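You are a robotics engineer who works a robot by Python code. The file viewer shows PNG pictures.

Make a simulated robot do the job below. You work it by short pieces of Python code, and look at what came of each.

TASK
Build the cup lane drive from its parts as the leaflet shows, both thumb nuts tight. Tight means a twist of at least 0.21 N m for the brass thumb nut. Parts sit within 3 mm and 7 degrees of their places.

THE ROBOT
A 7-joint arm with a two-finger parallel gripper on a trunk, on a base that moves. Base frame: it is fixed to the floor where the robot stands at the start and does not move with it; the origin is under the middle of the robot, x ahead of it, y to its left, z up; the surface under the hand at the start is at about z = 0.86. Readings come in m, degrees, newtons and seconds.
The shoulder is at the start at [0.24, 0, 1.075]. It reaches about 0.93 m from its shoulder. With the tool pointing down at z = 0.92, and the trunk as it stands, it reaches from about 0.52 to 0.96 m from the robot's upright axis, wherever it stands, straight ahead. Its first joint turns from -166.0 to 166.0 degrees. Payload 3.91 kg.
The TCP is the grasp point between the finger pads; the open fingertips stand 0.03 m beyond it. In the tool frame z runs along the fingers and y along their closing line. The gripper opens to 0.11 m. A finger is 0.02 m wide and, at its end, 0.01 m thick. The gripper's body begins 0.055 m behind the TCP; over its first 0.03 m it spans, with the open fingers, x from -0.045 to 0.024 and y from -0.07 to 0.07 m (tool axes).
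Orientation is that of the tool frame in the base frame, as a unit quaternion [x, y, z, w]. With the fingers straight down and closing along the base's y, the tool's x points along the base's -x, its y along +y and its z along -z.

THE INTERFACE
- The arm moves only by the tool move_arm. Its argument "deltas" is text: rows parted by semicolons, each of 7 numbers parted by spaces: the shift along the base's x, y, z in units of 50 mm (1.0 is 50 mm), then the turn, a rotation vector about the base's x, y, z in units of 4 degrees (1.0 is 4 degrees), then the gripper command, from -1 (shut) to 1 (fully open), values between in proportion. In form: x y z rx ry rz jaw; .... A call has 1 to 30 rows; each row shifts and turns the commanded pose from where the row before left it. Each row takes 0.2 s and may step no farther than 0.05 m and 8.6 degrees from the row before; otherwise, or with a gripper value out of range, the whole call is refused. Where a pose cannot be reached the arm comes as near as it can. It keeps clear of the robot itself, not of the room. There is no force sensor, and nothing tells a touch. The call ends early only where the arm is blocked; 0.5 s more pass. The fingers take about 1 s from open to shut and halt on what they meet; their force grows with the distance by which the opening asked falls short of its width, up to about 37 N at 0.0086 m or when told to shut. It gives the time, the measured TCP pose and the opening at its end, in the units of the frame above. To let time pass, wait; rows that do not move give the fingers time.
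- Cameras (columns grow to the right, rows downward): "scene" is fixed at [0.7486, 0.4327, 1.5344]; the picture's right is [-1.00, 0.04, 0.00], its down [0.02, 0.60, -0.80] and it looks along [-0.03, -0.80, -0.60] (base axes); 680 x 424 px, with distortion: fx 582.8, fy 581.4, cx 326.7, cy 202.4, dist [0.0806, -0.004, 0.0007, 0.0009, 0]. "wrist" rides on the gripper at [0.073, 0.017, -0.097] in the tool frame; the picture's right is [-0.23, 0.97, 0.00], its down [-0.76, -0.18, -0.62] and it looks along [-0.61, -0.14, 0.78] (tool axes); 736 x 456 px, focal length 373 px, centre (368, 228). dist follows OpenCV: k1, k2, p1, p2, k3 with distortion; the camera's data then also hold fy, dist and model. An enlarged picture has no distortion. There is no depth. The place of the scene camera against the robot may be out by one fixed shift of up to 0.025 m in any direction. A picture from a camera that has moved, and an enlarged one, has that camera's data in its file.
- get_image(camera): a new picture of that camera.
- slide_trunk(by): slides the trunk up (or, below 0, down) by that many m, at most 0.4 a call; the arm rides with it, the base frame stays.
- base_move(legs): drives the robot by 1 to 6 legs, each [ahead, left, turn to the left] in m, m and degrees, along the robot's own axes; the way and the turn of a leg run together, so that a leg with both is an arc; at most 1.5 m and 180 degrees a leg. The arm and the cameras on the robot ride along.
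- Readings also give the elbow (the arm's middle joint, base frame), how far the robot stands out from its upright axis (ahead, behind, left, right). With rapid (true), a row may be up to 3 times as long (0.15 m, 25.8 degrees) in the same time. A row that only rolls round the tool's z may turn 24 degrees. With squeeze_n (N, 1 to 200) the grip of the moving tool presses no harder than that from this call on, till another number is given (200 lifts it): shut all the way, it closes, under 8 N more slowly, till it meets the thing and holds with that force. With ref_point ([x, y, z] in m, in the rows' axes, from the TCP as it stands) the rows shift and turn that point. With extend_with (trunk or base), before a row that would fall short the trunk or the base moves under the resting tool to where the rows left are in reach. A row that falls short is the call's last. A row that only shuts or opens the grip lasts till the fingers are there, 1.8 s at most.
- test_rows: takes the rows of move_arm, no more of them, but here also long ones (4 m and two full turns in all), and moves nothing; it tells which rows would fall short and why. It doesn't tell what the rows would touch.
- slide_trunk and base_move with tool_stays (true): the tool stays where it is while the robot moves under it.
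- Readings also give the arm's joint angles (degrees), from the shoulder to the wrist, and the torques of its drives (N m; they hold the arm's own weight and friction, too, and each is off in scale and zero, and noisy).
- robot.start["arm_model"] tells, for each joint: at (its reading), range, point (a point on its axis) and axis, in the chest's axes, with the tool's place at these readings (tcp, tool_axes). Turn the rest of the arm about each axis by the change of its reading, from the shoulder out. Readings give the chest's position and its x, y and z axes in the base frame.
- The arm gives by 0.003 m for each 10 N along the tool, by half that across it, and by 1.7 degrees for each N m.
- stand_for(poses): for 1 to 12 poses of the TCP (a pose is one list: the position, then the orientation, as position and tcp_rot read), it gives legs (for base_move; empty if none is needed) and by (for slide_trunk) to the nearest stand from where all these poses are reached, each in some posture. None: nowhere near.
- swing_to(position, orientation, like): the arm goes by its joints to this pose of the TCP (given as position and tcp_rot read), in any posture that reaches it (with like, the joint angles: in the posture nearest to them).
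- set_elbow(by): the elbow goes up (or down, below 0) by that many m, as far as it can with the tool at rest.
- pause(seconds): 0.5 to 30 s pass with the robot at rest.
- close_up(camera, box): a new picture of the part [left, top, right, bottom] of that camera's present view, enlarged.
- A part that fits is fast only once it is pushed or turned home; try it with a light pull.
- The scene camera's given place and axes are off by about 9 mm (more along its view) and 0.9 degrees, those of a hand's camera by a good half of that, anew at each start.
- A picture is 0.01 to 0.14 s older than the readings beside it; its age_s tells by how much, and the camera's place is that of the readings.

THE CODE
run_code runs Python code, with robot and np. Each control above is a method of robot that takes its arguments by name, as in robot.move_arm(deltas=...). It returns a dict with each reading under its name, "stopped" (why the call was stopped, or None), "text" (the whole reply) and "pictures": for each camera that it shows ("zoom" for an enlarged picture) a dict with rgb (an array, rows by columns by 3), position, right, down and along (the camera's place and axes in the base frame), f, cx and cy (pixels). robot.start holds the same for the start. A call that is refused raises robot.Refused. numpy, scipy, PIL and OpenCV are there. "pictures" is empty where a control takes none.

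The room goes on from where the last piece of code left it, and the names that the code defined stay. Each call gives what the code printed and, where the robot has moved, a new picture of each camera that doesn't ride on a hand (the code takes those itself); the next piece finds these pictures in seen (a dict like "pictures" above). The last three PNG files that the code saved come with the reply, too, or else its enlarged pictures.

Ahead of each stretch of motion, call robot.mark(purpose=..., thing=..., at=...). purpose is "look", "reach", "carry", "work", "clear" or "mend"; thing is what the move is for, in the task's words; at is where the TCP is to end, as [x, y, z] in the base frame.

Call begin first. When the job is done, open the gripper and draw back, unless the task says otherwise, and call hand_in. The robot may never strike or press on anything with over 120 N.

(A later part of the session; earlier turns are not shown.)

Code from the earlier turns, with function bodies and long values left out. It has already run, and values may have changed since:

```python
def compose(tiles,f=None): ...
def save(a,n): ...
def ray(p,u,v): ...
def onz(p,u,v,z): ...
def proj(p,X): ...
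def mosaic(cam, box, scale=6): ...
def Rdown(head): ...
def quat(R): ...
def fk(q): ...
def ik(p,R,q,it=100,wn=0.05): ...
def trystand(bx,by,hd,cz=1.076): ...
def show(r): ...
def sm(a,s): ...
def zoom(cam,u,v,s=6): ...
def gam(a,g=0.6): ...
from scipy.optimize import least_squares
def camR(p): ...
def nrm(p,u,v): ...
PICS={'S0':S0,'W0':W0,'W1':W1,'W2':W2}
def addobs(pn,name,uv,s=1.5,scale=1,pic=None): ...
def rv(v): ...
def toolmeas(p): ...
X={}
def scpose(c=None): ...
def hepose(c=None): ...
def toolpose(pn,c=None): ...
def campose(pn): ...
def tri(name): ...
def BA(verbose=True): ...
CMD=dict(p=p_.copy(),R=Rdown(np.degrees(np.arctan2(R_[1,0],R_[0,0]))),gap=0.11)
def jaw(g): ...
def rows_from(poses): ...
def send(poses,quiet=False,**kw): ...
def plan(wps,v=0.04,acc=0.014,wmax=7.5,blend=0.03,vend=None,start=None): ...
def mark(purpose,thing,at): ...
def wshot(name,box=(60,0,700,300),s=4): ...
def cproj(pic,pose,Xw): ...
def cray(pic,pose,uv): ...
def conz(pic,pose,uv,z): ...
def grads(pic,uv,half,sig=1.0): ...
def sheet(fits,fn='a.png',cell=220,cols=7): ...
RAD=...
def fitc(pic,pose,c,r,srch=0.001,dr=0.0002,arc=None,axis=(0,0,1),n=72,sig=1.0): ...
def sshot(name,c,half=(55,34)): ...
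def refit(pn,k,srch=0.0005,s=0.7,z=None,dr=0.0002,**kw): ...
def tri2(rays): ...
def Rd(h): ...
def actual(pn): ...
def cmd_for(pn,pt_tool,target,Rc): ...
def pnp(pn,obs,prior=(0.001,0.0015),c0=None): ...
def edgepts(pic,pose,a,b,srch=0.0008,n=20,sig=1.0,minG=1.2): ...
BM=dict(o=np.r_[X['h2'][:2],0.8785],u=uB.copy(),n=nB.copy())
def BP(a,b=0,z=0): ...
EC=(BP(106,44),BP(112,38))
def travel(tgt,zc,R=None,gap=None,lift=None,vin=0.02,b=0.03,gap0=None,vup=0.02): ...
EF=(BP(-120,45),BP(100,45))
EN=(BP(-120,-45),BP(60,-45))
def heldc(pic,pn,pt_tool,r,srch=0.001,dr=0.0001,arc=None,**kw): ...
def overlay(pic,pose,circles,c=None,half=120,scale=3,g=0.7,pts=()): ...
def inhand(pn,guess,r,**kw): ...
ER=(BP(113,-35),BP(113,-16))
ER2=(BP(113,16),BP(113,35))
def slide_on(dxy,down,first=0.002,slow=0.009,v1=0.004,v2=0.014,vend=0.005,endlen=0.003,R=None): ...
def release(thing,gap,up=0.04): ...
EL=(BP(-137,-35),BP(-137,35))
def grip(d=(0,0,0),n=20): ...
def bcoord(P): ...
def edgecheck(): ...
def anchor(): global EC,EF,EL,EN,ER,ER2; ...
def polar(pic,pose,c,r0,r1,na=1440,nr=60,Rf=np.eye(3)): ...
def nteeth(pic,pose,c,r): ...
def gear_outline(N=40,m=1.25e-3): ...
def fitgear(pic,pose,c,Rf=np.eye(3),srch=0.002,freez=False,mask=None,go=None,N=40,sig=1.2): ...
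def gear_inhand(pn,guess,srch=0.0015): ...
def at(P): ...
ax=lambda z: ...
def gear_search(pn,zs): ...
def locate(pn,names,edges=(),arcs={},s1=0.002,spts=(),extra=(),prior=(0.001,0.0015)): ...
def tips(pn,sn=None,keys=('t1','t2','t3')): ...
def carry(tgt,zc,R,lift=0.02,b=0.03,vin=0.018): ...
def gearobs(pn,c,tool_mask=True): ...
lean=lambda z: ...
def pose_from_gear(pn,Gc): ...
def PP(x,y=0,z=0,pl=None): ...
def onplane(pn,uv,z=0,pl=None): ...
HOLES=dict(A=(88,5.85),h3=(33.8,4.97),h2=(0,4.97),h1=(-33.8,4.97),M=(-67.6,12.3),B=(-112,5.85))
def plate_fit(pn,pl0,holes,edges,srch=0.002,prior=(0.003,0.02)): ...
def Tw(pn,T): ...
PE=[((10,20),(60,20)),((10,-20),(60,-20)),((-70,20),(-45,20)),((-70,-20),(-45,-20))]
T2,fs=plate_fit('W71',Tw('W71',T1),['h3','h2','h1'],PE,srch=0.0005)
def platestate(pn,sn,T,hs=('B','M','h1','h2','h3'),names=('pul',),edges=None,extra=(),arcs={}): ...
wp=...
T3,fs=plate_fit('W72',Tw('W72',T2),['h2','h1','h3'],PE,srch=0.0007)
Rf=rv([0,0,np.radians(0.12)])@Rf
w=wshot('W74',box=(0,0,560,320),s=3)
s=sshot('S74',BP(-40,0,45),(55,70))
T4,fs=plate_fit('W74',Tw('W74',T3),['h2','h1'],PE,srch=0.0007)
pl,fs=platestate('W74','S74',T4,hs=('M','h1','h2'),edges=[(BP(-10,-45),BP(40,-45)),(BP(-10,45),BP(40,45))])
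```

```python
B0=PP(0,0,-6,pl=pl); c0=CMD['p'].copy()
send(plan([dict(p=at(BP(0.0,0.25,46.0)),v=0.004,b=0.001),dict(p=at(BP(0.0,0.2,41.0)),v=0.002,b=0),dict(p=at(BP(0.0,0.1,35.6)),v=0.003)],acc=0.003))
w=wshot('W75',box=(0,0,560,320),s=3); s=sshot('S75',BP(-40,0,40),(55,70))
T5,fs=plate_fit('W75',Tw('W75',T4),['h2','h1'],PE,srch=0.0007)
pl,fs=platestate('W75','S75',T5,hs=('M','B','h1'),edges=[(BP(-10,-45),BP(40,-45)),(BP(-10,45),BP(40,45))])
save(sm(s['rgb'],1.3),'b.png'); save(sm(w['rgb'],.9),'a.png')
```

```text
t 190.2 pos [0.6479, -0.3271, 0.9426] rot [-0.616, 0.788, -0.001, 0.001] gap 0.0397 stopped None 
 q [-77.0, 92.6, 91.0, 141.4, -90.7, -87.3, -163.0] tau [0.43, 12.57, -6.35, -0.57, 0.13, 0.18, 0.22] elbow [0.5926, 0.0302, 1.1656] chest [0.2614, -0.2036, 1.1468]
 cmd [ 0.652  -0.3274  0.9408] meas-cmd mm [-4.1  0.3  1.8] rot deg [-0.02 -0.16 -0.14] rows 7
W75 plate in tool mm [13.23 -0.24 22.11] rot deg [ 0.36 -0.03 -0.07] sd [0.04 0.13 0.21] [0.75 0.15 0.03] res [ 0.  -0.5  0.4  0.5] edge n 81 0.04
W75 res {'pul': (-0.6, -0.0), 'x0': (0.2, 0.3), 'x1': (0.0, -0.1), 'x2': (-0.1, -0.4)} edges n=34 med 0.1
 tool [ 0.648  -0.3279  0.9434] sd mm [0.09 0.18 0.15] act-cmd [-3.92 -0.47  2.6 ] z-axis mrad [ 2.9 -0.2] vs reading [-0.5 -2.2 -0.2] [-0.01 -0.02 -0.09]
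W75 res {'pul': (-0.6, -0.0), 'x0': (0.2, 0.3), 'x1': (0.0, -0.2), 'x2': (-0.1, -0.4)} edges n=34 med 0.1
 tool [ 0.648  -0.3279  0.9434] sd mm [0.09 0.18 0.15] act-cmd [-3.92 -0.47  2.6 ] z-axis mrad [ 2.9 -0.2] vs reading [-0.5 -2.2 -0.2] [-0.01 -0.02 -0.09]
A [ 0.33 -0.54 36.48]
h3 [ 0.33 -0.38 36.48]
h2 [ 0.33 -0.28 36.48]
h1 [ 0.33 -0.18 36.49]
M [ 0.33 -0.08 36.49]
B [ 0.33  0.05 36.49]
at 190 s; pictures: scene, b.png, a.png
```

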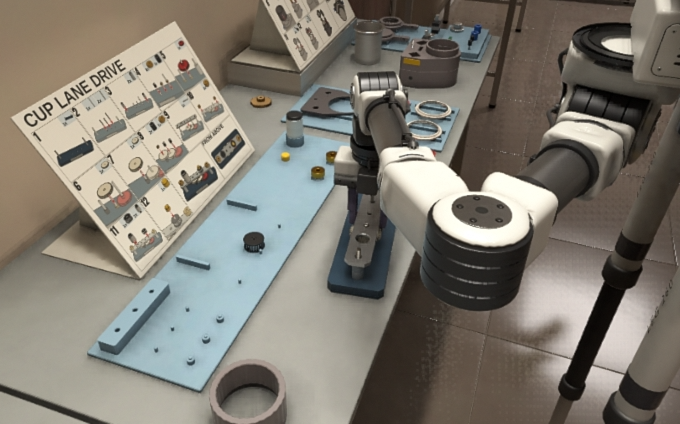

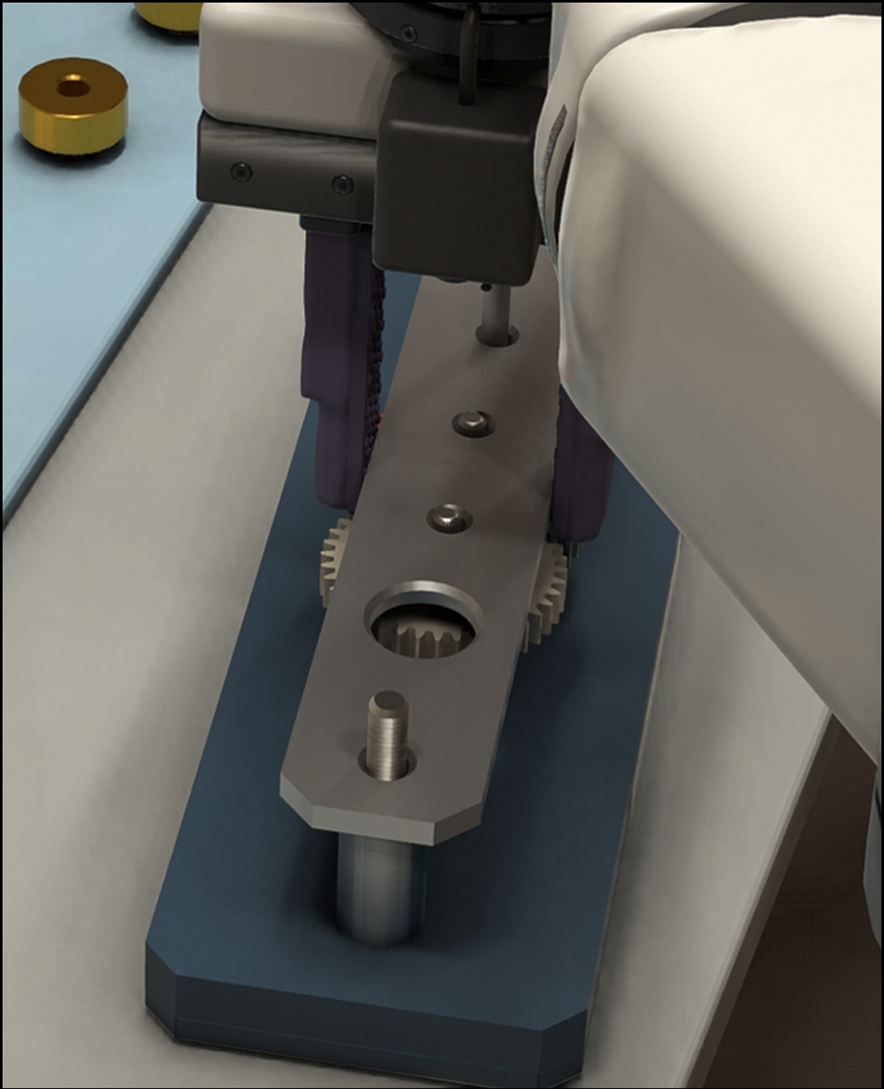

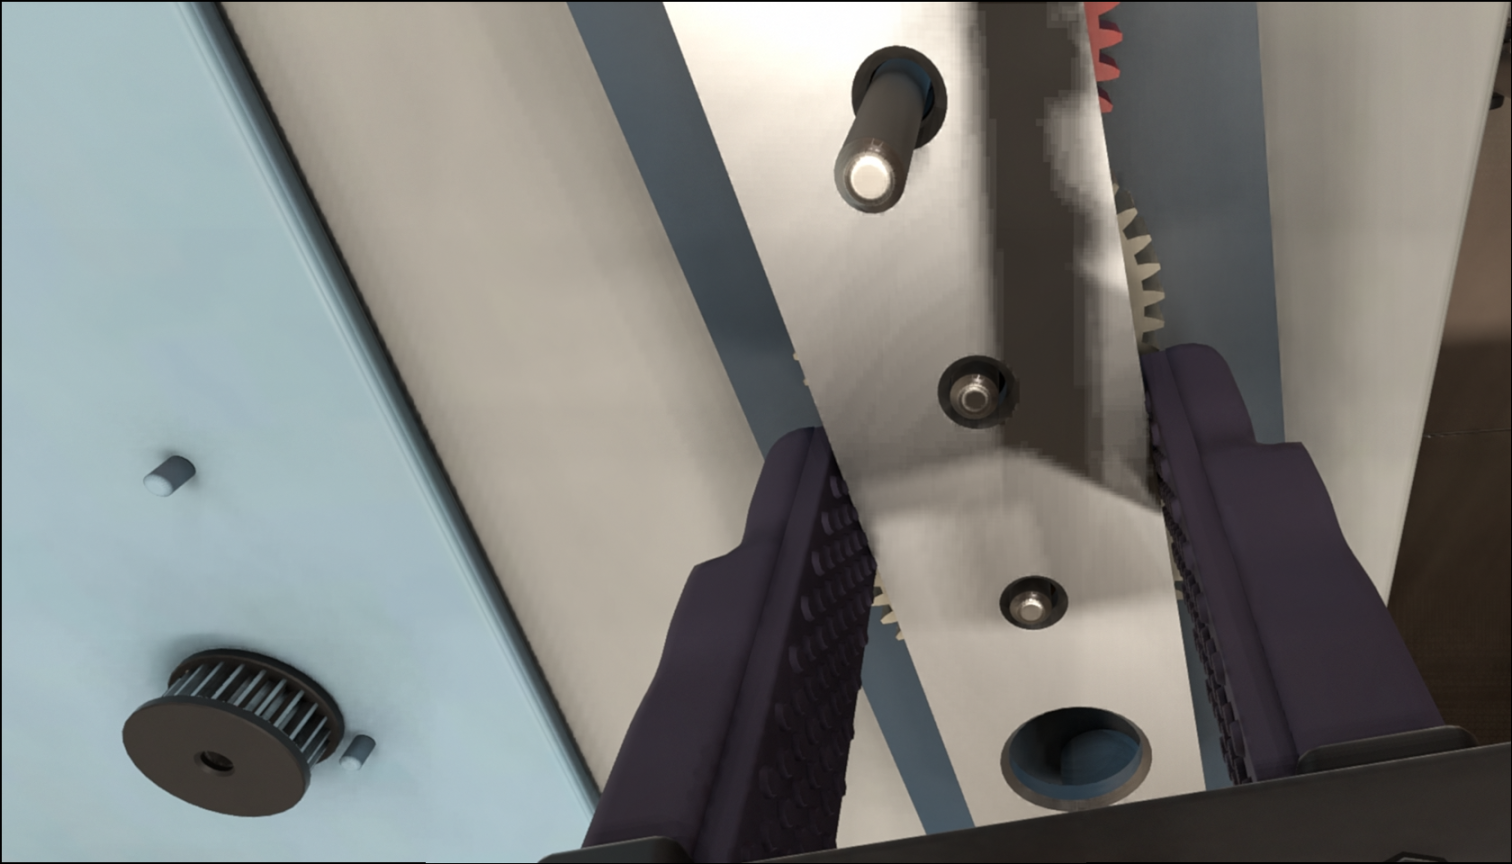

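```python
release('bridge plate',0.052)
print(X['n1'],X['n2'])
tgt=np.r_[X['n1'][:2],X['n1'][2]-0.0105+0.03]-np.array([-3.5,-0.2,1.2])/1e3
mark('reach','thumb nut',tgt)
send(travel(tgt,0.992,R=Rdown(250),gap=0.042,lift=0.02,vup=0.025,vin=0.018))
w=wshot('W76',box=(60,0,700,300),s=4); save(sm(w['rgb'],.64),'a.png')
Tt,f=inhand('W76z',[0,0,0.0195],0.00509,srch=0.0025); print(Tt,f['r'])
s=sshot('S76',BP(-20,0,40),(55,70)); save(sm(s['rgb'],1.3),'b.png')
```

```text
[ 0.7283 -0.5338  0.8831] [ 0.6968 -0.5915  0.8832]
t 194.4 pos [0.7282, -0.5339, 0.9011] rot [-0.577, 0.817, -0.002, 0.001] gap 0.0426 stopped None 
 q [-38.9, 91.6, 96.2, 109.4, -89.1, -83.5, -163.3] tau [1.13, 16.53, -9.06, -0.67, 0.13, 0.31, 0.08] elbow [0.7097, -0.1745, 1.1455] chest [0.262, -0.2024, 1.1417]
 cmd [ 0.7318 -0.5336  0.9014] meas-cmd mm [-3.6 -0.3 -0.3] rot deg [-0.12 -0.23  0.46] rows 15
[-0.0009 -0.0007  0.0195] 0.0051007271616741075
at 194 s; pictures: scene, a.png, b.png
```

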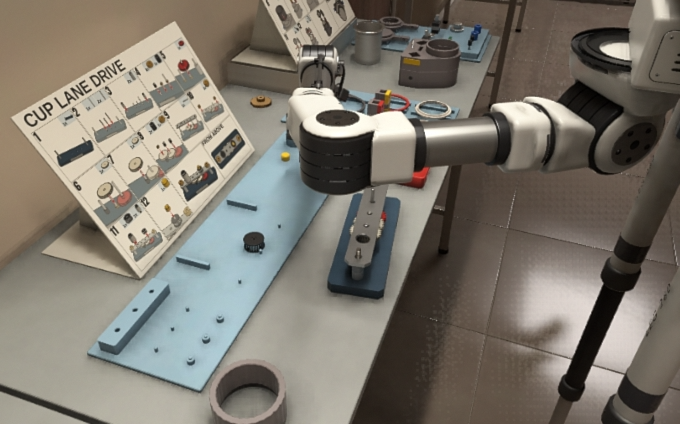

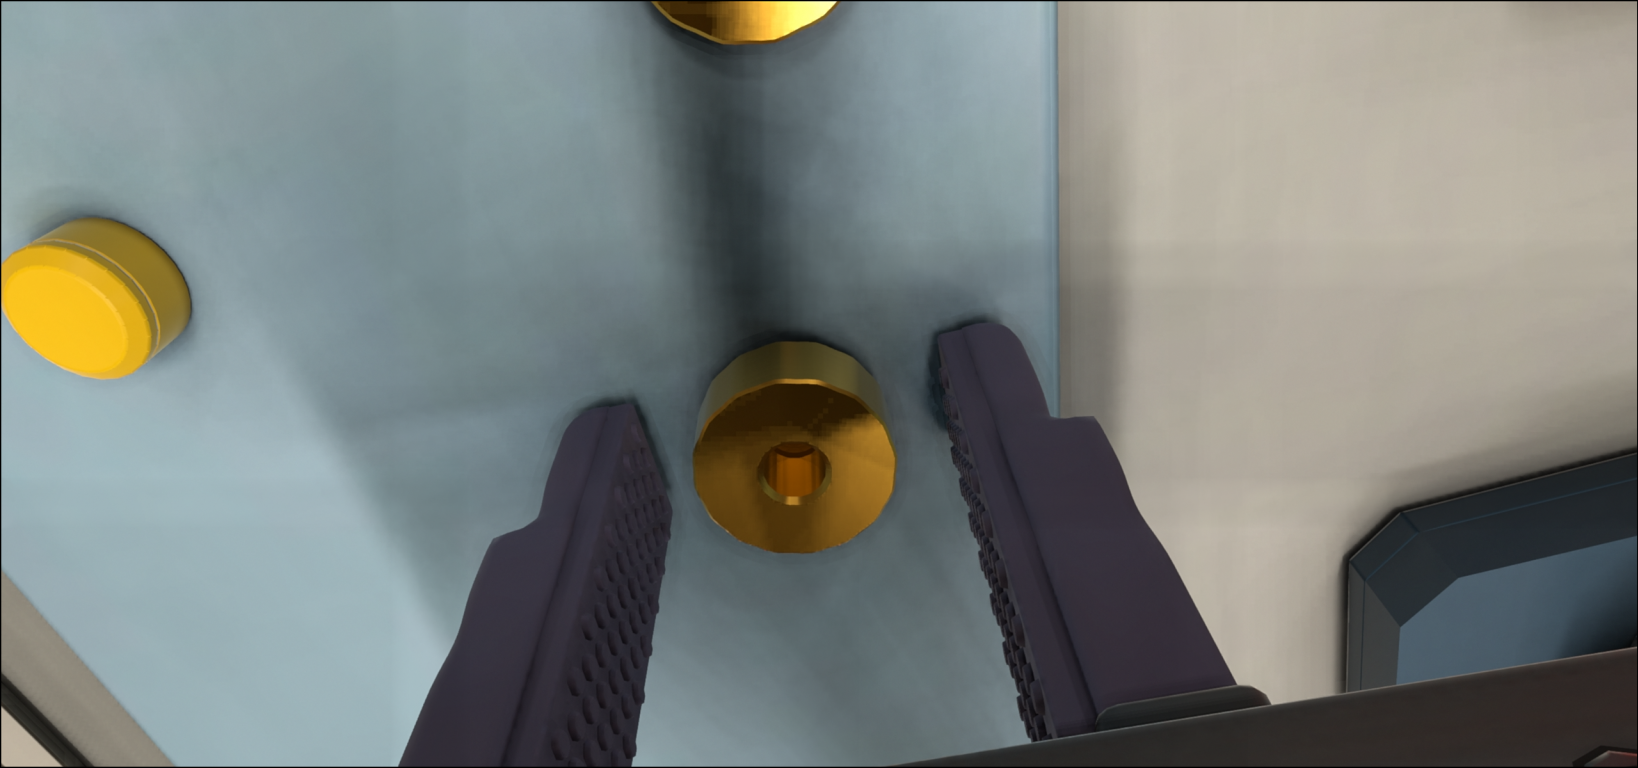

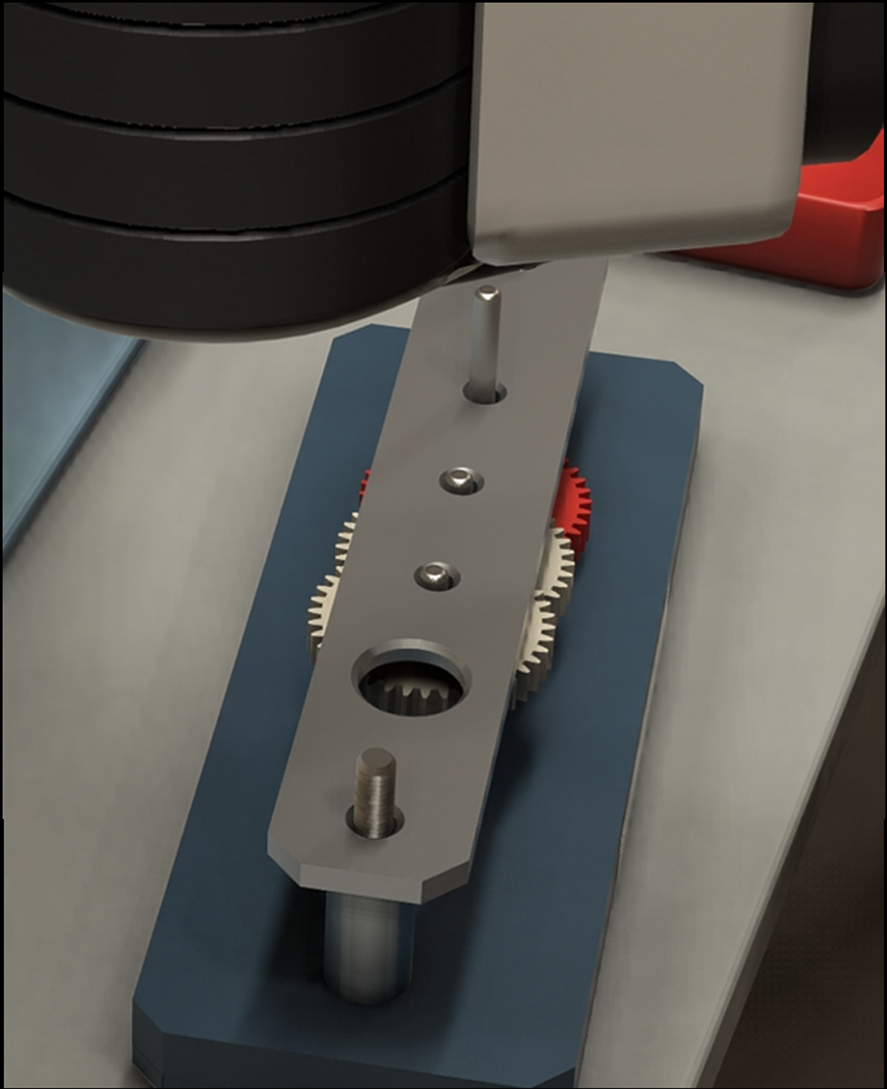

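```python
fs=locate('W76',['n1','cap'],[(BP(112.9,22),BP(112.9,35)),(BP(106,43.9),BP(112,37.9)),(BP(85,45),BP(103,45))],s1=0.003); sheet(fs,'b.png')
p,R=toolpose('W76'); q=R.T@(X['n1']-p); print(q)
AXT=np.array([-0.0005,-0.00025])
grip(R@np.r_[q[:2]-AXT,0],25)
Tt,f=inhand('W77z',[AXT[0],AXT[1],q[2]],0.00509,srch=0.0015); print(Tt,f['r'])
save(PICS['W77z']['rgb'],'a.png')
```

```text
W76 res {'n1': (-0.5, -6.1), 'cap': (0.2, 0.1)} edges n=53 med 0.1
 tool [ 0.7275 -0.5339  0.9028] sd mm [0.09 0.08 0.07] act-cmd [-4.33 -0.34  1.4 ] z-axis mrad [ 4.4 -0.1] vs reading [-1.6 -1.1 -1. ] [0.05 0.05 0.02]
[-0.0004 -0.0007  0.0197]
t 195.9 pos [0.7286, -0.534, 0.9009] rot [-0.575, 0.818, 0.0, -0.001] gap 0.0261 stopped None 
 q [-38.9, 91.5, 96.1, 109.0, -89.4, -83.7, -163.0] tau [0.63, 16.65, -9.58, -0.28, 0.03, 0.25, 0.09] elbow [0.706, -0.1756, 1.1445] chest [0.2619, -0.2024, 1.1417]
 cmd [ 0.7322 -0.5338  0.9014] meas-cmd mm [-3.6 -0.2 -0.5] rot deg [-0.07  0.09  0.21] rows 2
[-0.0014 -0.0004  0.0197] 0.005134430584686873
at 196 s; pictures: scene, b.png, a.png
```

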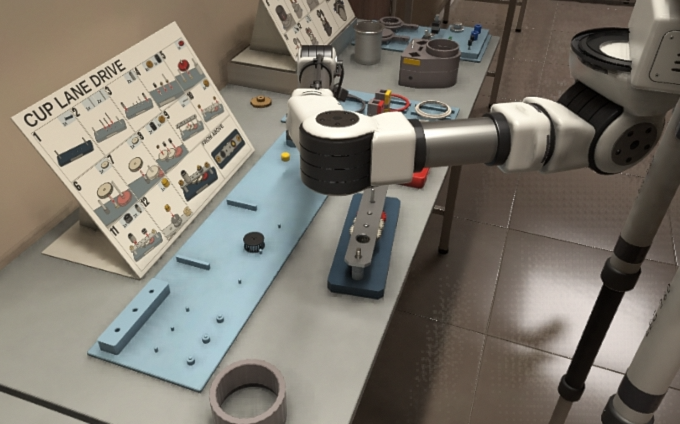

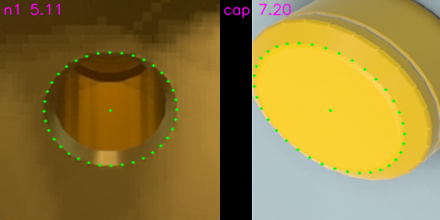

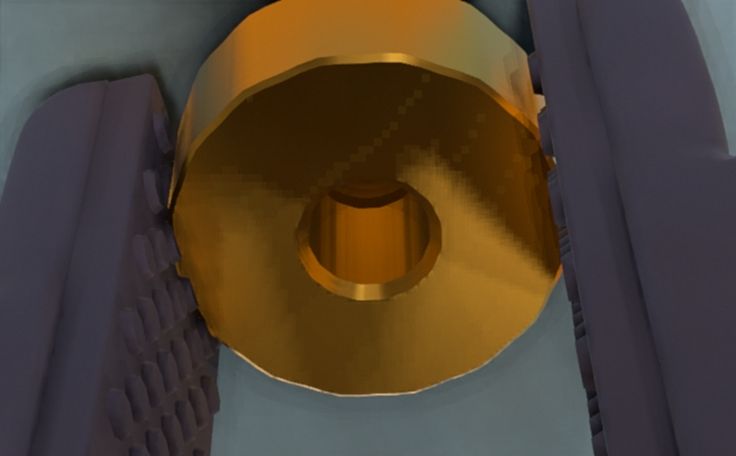

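```python
import inspect
print([ (j['at'],j['range']) for j in robot.start['arm_model']['joints']] if 'joints' in robot.start['arm_model'] else robot.start['arm_model'])
print(Tt,AXT)
Rn=Rdown(272); Tn=np.array([-0.0012,-0.0004,0.0195])
top=X['stL']+[0,0,0.005+0.0166]
tgt=top-Rn@Tn-np.array([-0.0036,-0.0002,0.0017])
print(tgt)
mark('carry','brass thumb nut (left stud)',tgt-[0,0,0.005])
r=send(carry(tgt,0.997,Rn,lift=0.02))
W78=wshot('W78',(60,0,700,330),4); S78=sshot('S78',X['stL']+[0,0,0.008])
save(sm(gam(W78['rgb'],.7),0.6),'a.png'); save(gam(S78['rgb'],.7),'b.png')
```

```text
{'at': [-81.35, 104.03, 66.81, 110.74, -112.1, -105.74, -35.41], 'range': [[-164.0, 164.0], [-66.0, 124.0], [-147.0, 147.0], [2.0, 147.0], [-164.0, 164.0], [-115.0, 115.0], [-172.0, 172.0]], 'point': [[0.1, 0.0, 0.1], [0.1, 0.0, 0.0], [0.1158, 0.1036, 0.0262], [0.1841, 0.3371, 0.1008], [0.2904, 0.3016, 0.1448], [0.4826, 0.1653, 0.2112], [0.4826, 0.1652, 0.1412]], 'axis': [[0.0, 0.0, -1.0], [0.9886, -0.1503, 0.0], [0.1458, 0.9591, 0.2425], [0.4228, 0.1612, -0.8918], [0.7848, -0.5571, 0.2714], [-0.5789, -0.8154, 0.0001], [0.0001, -0.0002, -1.0]], 'slides': [False, False, False, False, False, False, False], 'tcp': [0.4826, 0.1652, 0.0062], 'tool_axes': [[-1.0, -0.0007, -0.0001], [-0.0007, 1.0, -0.0002], [0.0001, -0.0002, -1.0]]}
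[-0.0014 -0.0004  0.0197] [-0.0005 -0.0003]
[ 0.6758 -0.2328  0.9766]
t 199.4 pos [0.6724, -0.2323, 0.9769] rot [0.719, -0.695, 0.002, -0.003] gap 0.0261 stopped None 
 q [-93.9, 94.0, 83.3, 138.8, -97.4, -91.3, -159.9] tau [0.95, 13.34, -7.5, -1.15, 0.19, 0.29, 0.14] elbow [0.5061, 0.086, 1.1701] chest [0.2635, -0.2024, 1.1382]
 cmd [ 0.6758 -0.2328  0.9766] meas-cmd mm [-3.4  0.5  0.3] rot deg [ 0.09 -0.4  -0.06] rows 15
at 199 s; pictures: scene, a.png, b.png
```

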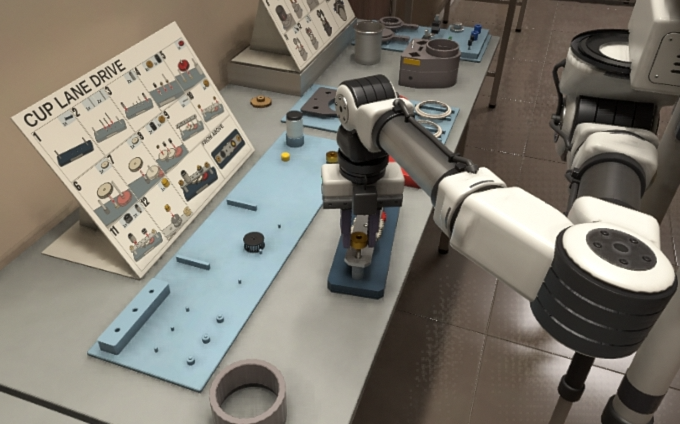

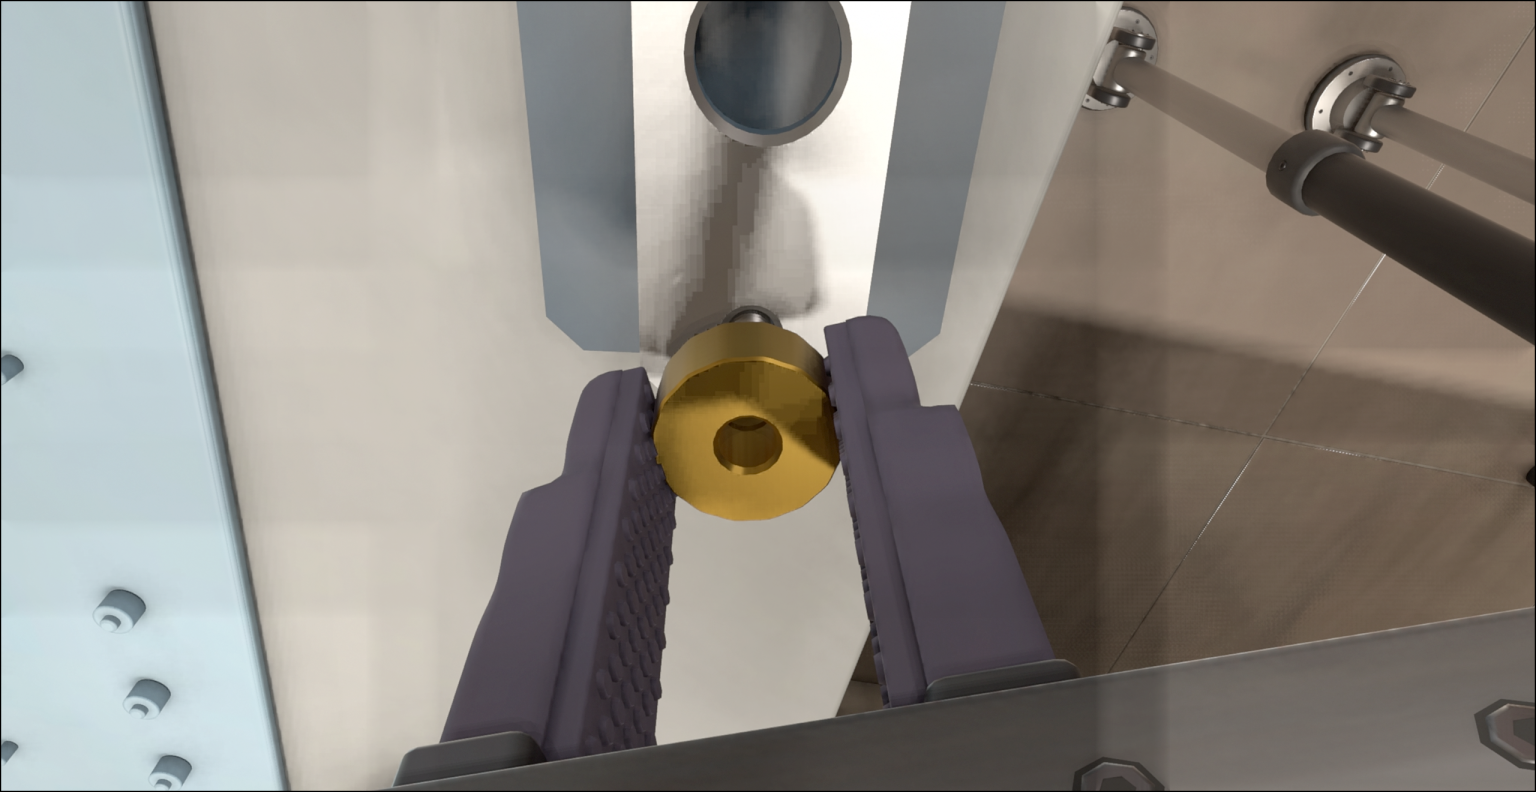

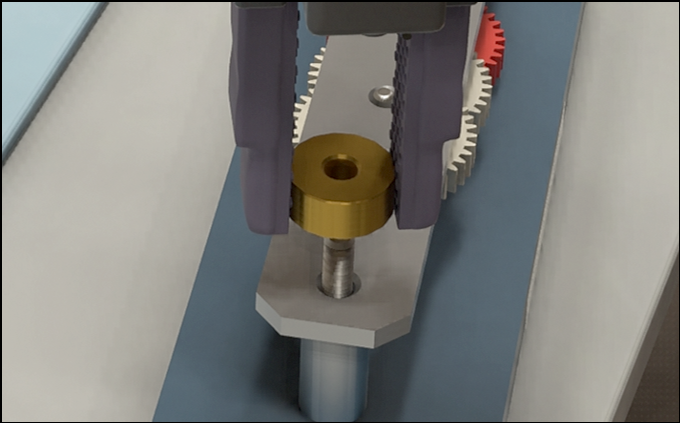

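```python
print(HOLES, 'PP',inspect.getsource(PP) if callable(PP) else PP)
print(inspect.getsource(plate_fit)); 
print(EF,EN,ER,ER2,EC,EL)
Tg,fw=heldc(W78,'W78',Tn,0.00509,0.001,0.0002); print('in hand',Tg*1e3,fw['r'])
p,R=toolpose('W78'); Pn=p+R@Tg
fs=fitc(S78,scpose(),Pn+[0,0,0.0015],0.00509,0.003,0.0002); print('scene',bcoord(fs['c']),fs['r'])
fM=fitc(W78,campose('W78'),BP(-67.6,0,42.5),0.0123,0.003,0.0005,arc=None); print('M',bcoord(fM['c']),fM['r'])
sheet([('w',fw),('s',fs),('M',fM)],'a.png',cell=400)
```

```text
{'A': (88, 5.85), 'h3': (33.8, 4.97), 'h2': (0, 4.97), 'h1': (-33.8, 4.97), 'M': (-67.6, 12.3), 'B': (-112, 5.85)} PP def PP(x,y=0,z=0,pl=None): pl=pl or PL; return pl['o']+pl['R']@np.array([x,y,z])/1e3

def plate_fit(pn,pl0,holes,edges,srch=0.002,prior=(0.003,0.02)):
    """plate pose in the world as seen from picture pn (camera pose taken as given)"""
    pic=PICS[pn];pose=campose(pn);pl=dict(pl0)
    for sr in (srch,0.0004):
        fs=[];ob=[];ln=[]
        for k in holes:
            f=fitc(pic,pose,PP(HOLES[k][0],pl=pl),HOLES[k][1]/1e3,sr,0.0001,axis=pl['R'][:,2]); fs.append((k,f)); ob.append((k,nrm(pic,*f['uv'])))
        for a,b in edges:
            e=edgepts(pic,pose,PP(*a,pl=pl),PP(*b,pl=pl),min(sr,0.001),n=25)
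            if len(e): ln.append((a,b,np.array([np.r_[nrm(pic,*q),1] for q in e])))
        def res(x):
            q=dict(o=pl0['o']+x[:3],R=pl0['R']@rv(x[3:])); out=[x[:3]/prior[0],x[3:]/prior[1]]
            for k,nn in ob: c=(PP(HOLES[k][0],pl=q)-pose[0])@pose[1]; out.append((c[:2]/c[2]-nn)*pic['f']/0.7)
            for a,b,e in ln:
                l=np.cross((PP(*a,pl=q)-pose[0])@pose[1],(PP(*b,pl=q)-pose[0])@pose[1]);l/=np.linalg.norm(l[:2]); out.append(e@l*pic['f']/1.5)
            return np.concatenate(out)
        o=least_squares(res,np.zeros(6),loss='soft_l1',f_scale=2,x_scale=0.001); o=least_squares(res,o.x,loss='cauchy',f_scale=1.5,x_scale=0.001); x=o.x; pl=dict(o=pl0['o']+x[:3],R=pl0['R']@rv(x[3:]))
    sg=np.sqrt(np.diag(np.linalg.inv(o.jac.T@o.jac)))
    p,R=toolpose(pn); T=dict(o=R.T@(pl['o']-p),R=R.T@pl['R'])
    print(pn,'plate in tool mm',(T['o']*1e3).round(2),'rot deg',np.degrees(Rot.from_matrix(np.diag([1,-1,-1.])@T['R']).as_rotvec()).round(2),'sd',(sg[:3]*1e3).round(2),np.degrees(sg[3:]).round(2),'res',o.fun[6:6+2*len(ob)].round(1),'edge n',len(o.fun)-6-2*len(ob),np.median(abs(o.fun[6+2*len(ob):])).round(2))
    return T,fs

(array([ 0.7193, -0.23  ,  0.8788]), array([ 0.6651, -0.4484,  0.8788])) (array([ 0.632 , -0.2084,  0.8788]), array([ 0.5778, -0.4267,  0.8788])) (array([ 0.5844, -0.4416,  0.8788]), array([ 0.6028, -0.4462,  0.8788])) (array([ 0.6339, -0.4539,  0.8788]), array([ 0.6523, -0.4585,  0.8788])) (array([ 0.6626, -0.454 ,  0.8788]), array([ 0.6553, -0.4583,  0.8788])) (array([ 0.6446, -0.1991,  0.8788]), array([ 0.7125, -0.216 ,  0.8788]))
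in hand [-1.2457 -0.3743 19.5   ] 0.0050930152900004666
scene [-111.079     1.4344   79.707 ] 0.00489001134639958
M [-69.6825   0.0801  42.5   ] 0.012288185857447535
at 199 s; pictures: a.png
```

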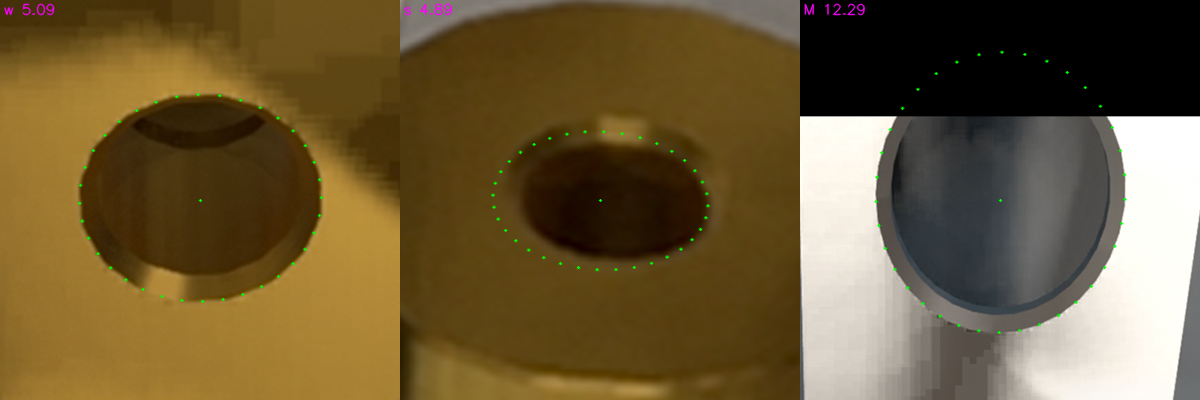

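```python
fs1=fitc(S78,scpose(),fs['c'],0.0139,0.002,0.0002); print('outer',bcoord(fs1['c']),fs1['r'])
fs2=fitc(S78,scpose(),fs1['c']-[0,0,0.001],0.0041,0.0008,0.0002); print('bore',bcoord(fs2['c']),fs2['r'])
fB=fitc(S78,scpose(),BP(-112,0,42.5),0.00585,0.001,0.0002); print('holeB scene',bcoord(fB['c']),fB['r'])
X['hM']=BP(-67.6,0,42.5);RAD['hM']=12.3
PE1=(BP(-115,20,42.5),BP(-55,20,42.5));PE2=(BP(-115,-20,42.5),BP(-55,-20,42.5))
Tn=Tg.copy()
ff=locate('W78',['hM'],[PE1,PE2,EF,EN],s1=0.003,spts=[(Tn,nrm(S78,*fs1['uv']))])
p,R=toolpose('W78'); print('nut top',bcoord(p+R@Tn),'bottom',bcoord(p+R@(Tn+[0,0,0.0166])))
sheet([('o',fs1),('b',fs2),('B',fB)]+ff,'a.png',cell=400)
save(overlay(W78,campose('W78'),[(BP(-112,0,42.5),0.00585),(BP(-112,0,42.5),0.004),(p+R@Tn,0.014),(X['hM'],0.0123)],c=BP(-105,0,42.5),half=(300,450),scale=1.5),'b.png')
```

```text
outer [-110.1555    0.8878   79.707 ] 0.013700024469634794
bore [-109.8888    0.8882   78.707 ] 0.004226820664118719
holeB scene [-111.8848   -0.249    42.5   ] 0.005757232750579528
W78 res {'hM': (-0.4, 0.1), 'x0': (-1.8, 6.6)} edges n=43 med 0.5
 tool [ 0.673  -0.2335  0.9779] sd mm [0.12 0.12 0.26] act-cmd [-2.77 -0.63  1.28] z-axis mrad [3.  0.3] vs reading [-0.6 -2.3  1.4] [0.03 0.09 0.07]
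nut top [-111.8356    0.9265   79.5813] bottom [-111.8531    0.9741   62.9813]
at 199 s; pictures: a.png, b.png
```

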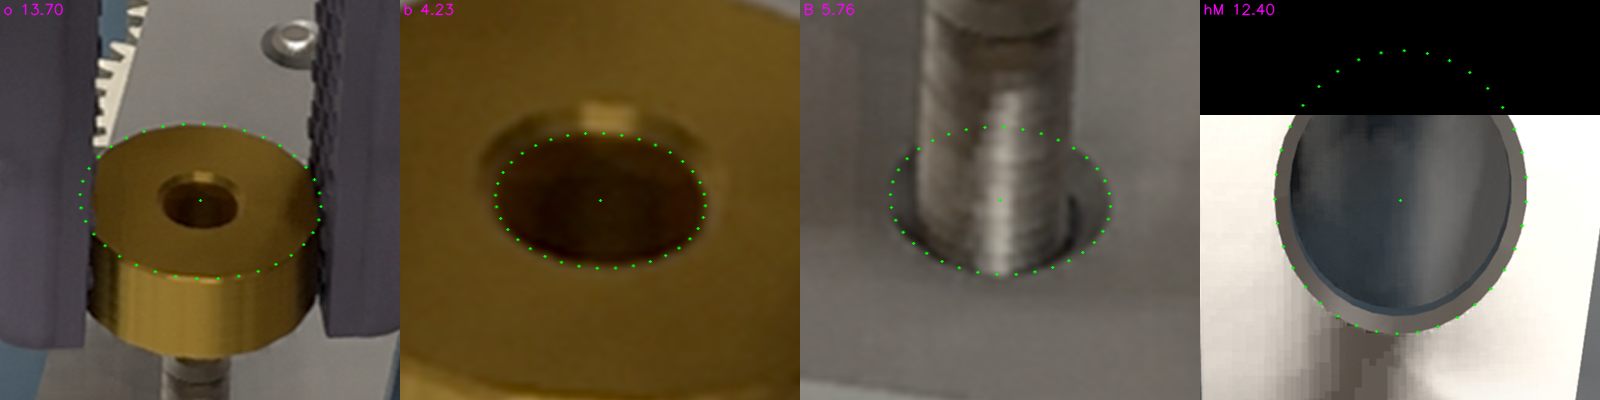

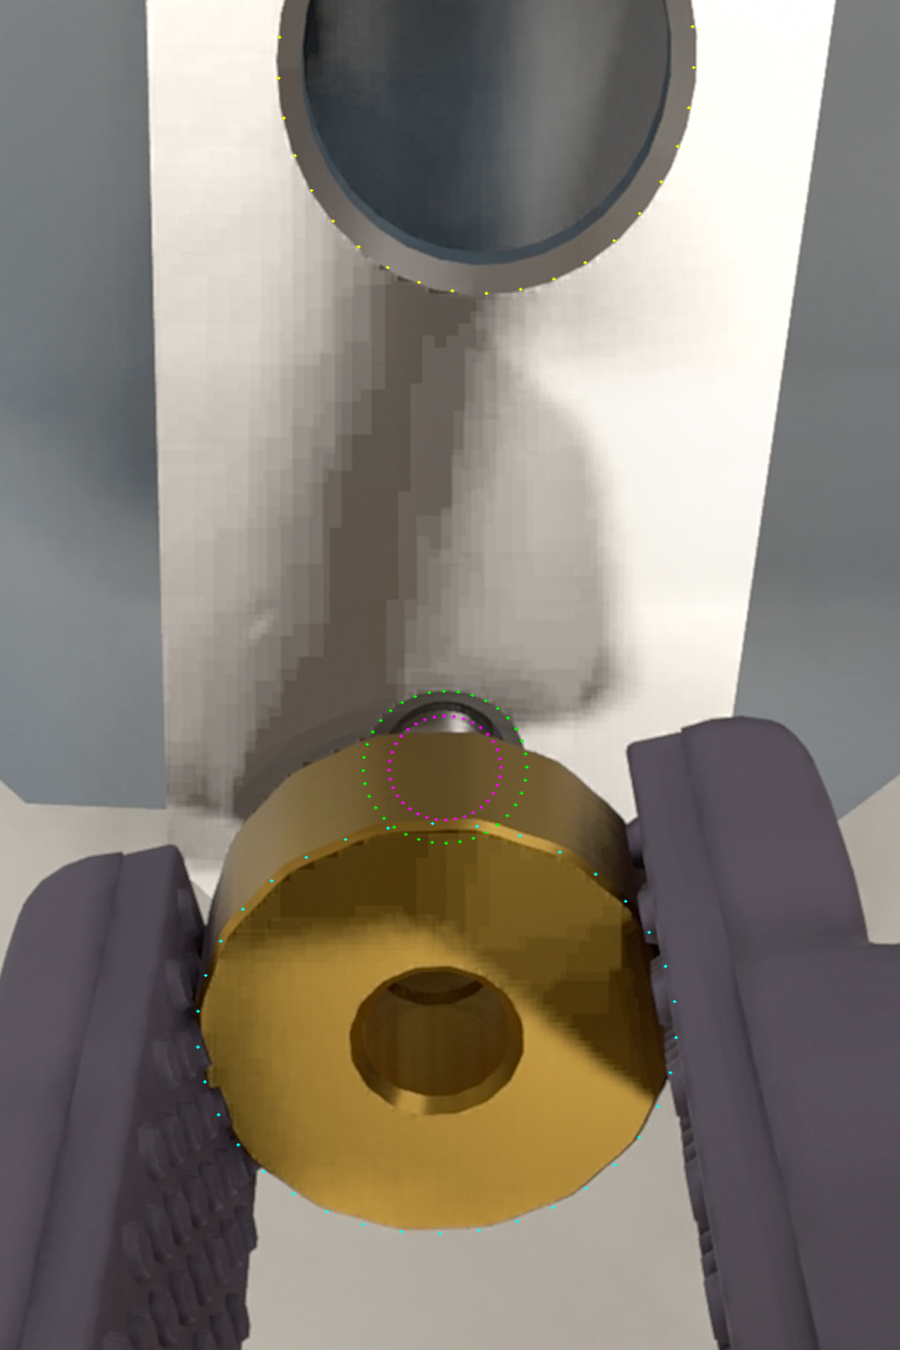

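```python
d=-0.0007*BM['u']-0.0009*BM['n']
mark('carry','brass thumb nut (left stud)',CMD['p']+d-[0,0,0.010])
r=send(slide_on(d,0.010))
S79=sshot('S79',X['stL']+[0,0,0.004]); 
T79,f79=inhand('W79',Tn,0.00509,srch=0.0015,dr=0.0002); print(T79*1e3,f79['r'])
fs1=fitc(S79,scpose(),BP(-112,0,70.7),0.0137,0.003,0.0001); 
def zfrom(pic,f,u,n):
    "height of a circle whose axis is known"
    o=least_squares(lambda z:(cproj(pic,scpose(),BP(u,n,z[0]))-f['uv']),[60.]); return o.x[0],o.fun
print('outer',bcoord(fs1['c']),zfrom(S79,fs1,-112,0))
save(gam(S79['rgb'],.7),'a.png'); save(gam(PICS['W79']['rgb'],.7),'b.png'); sheet([('s',fs1),('w',f79)],'c.png',cell=400)
```

```text
t 200.5 pos [0.6711, -0.2313, 0.9664] rot [0.719, -0.695, 0.001, -0.002] gap 0.0261 stopped None 
 q [-94.2, 93.2, 84.9, 139.0, -95.7, -90.8, -159.7] tau [1.14, 12.7, -7.39, -1.43, 0.11, 0.28, 0.17] elbow [0.5021, 0.0895, 1.1641] chest [0.2635, -0.2025, 1.1382]
 cmd [ 0.6751 -0.2319  0.9666] meas-cmd mm [-4.   0.6 -0.2] rot deg [ 0.09 -0.24 -0.06] rows 4
[-1.2542 -0.3662 19.5   ] 0.005097986836704061
outer [-112.4775   -0.2213   70.7   ] (np.float64(70.27042588127439), array([-0.6167, -0.0298]))
at 201 s; pictures: scene, a.png, b.png, c.png
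```

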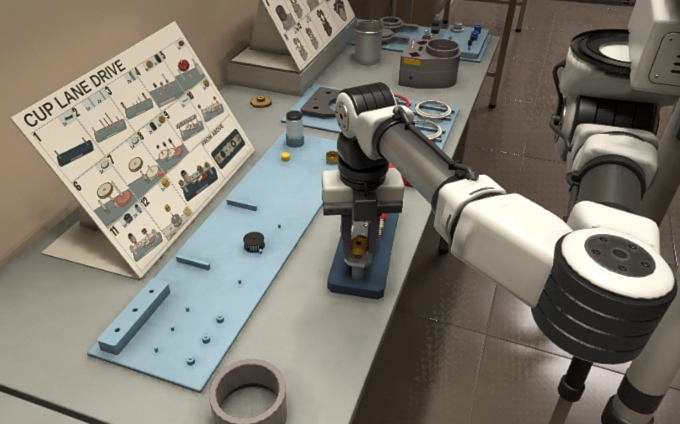

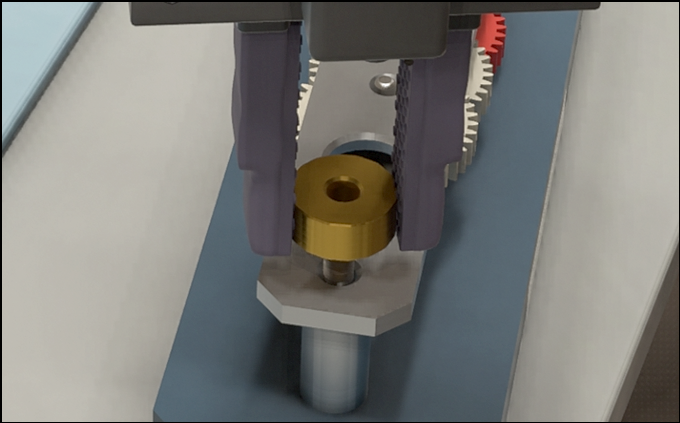

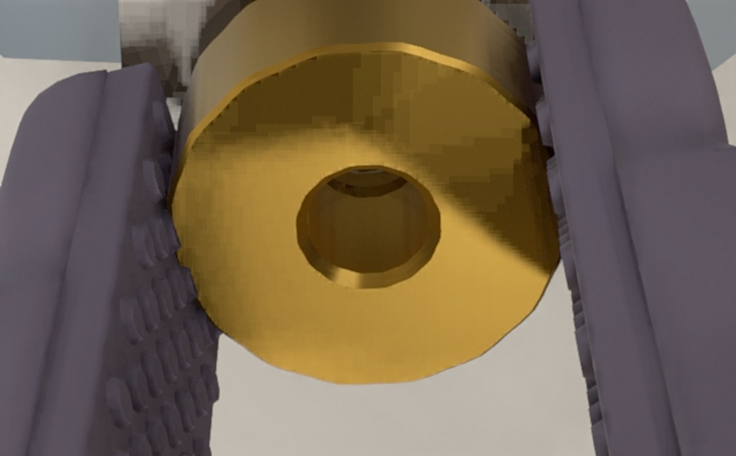

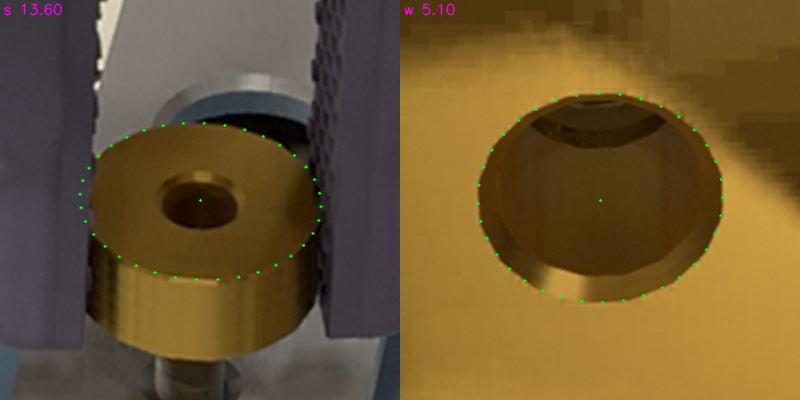

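```python
def nutstate(i,u=-112,zg=None,scene=True):
    global NZ
    T,f=inhand('W%d'%i,Tn,0.00509,srch=0.003,dr=0.0003); print(' in hand',(T*1e3).round(2),'r',round(f['r']*1e3,3)); fl=[('w',f)]
    if scene:
        S=sshot('S%d'%i,BP(u,0,60))
        f1=fitc(S,scpose(),BP(u,0,zg or NZ),0.0136,0.003,0.0001); z,e=zfrom(S,f1,u,0); NZ=z; print(' nut top z',round(z,2),e.round(1)); fl.append(('s',f1))
        save(gam(S['rgb'],.7),'a.png')
    save(gam(PICS['W%d'%i]['rgb'],.7),'b.png'); sheet(fl,'c.png',cell=400)
r=send(plan([dict(p=CMD['p']+[0.0002,0,-0.0055],v=0.002)],acc=0.005))
nutstate(80,zg=65.5)
```

```text
t 201.6 pos [0.672, -0.2308, 0.9606] rot [0.72, -0.694, 0.001, 0.0] gap 0.0262 stopped None 
 q [-94.1, 92.8, 85.9, 139.1, -94.8, -90.5, -159.8] tau [0.61, 13.2, -8.04, -0.84, 0.21, 0.39, 0.14] elbow [0.5008, 0.0861, 1.1581] chest [0.2636, -0.2025, 1.1382]
 cmd [ 0.6753 -0.2319  0.9611] meas-cmd mm [-3.3  1.1 -0.5] rot deg [-0.08 -0.08  0.11] rows 4
 in hand [-1.14 -0.36 19.5 ] r 5.094
 nut top z 64.09 [-1.1 -0.1]
at 202 s; pictures: scene, a.png, b.png, c.png
```

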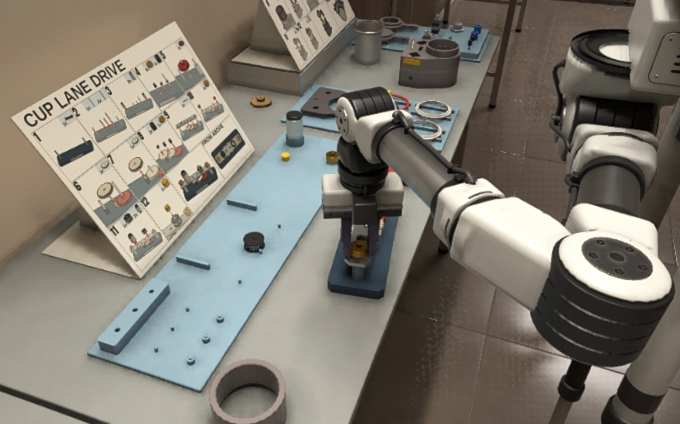

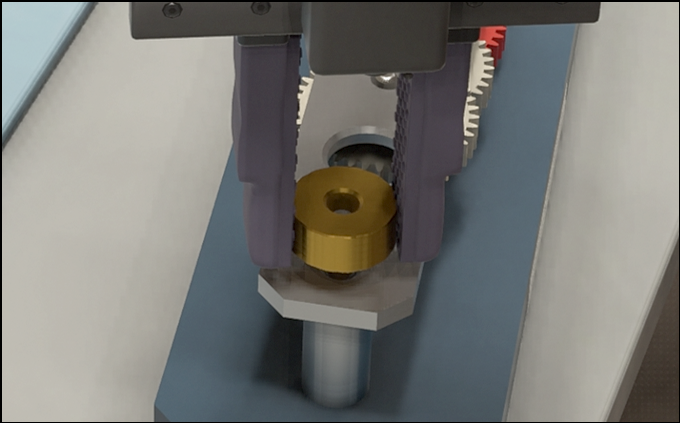

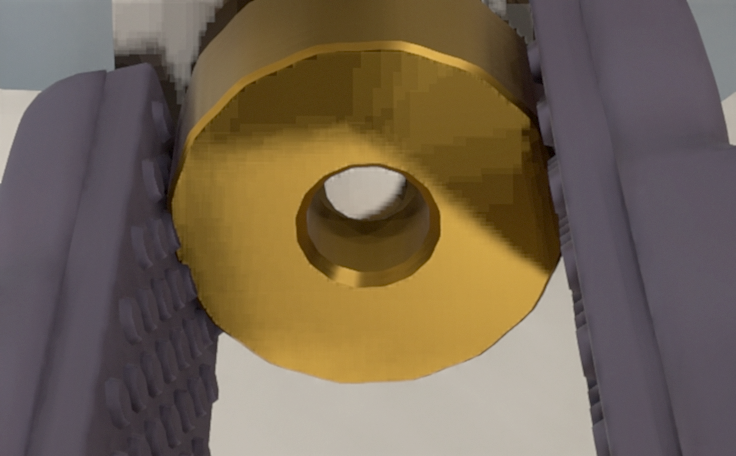

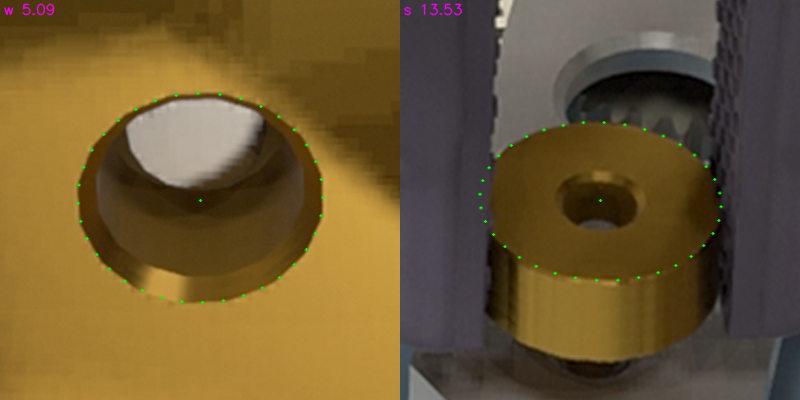

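```python
r=send(plan([dict(p=CMD['p']+[0.0,0,-0.0025],v=0.0015)],acc=0.005))
nutstate(81,zg=62.8)
```

```text
t 202.1 pos [0.672, -0.2307, 0.9606] rot [0.72, -0.694, 0.002, -0.001] gap 0.0261 stopped None 
 q [-94.1, 92.8, 86.0, 139.1, -94.7, -90.5, -159.8] tau [0.94, 12.59, -6.91, -1.02, 0.05, 0.18, 0.13] elbow [0.5008, 0.0861, 1.1581] chest [0.2633, -0.2024, 1.1383]
 cmd [ 0.6753 -0.2319  0.9586] meas-cmd mm [-3.3  1.2  2. ] rot deg [-0.08 -0.24  0.11] rows 2
 in hand [-1.14 -0.38 19.5 ] r 5.096
 nut top z 64.08 [-1. -0.]
at 202 s; pictures: scene, a.png, b.png, c.png
```

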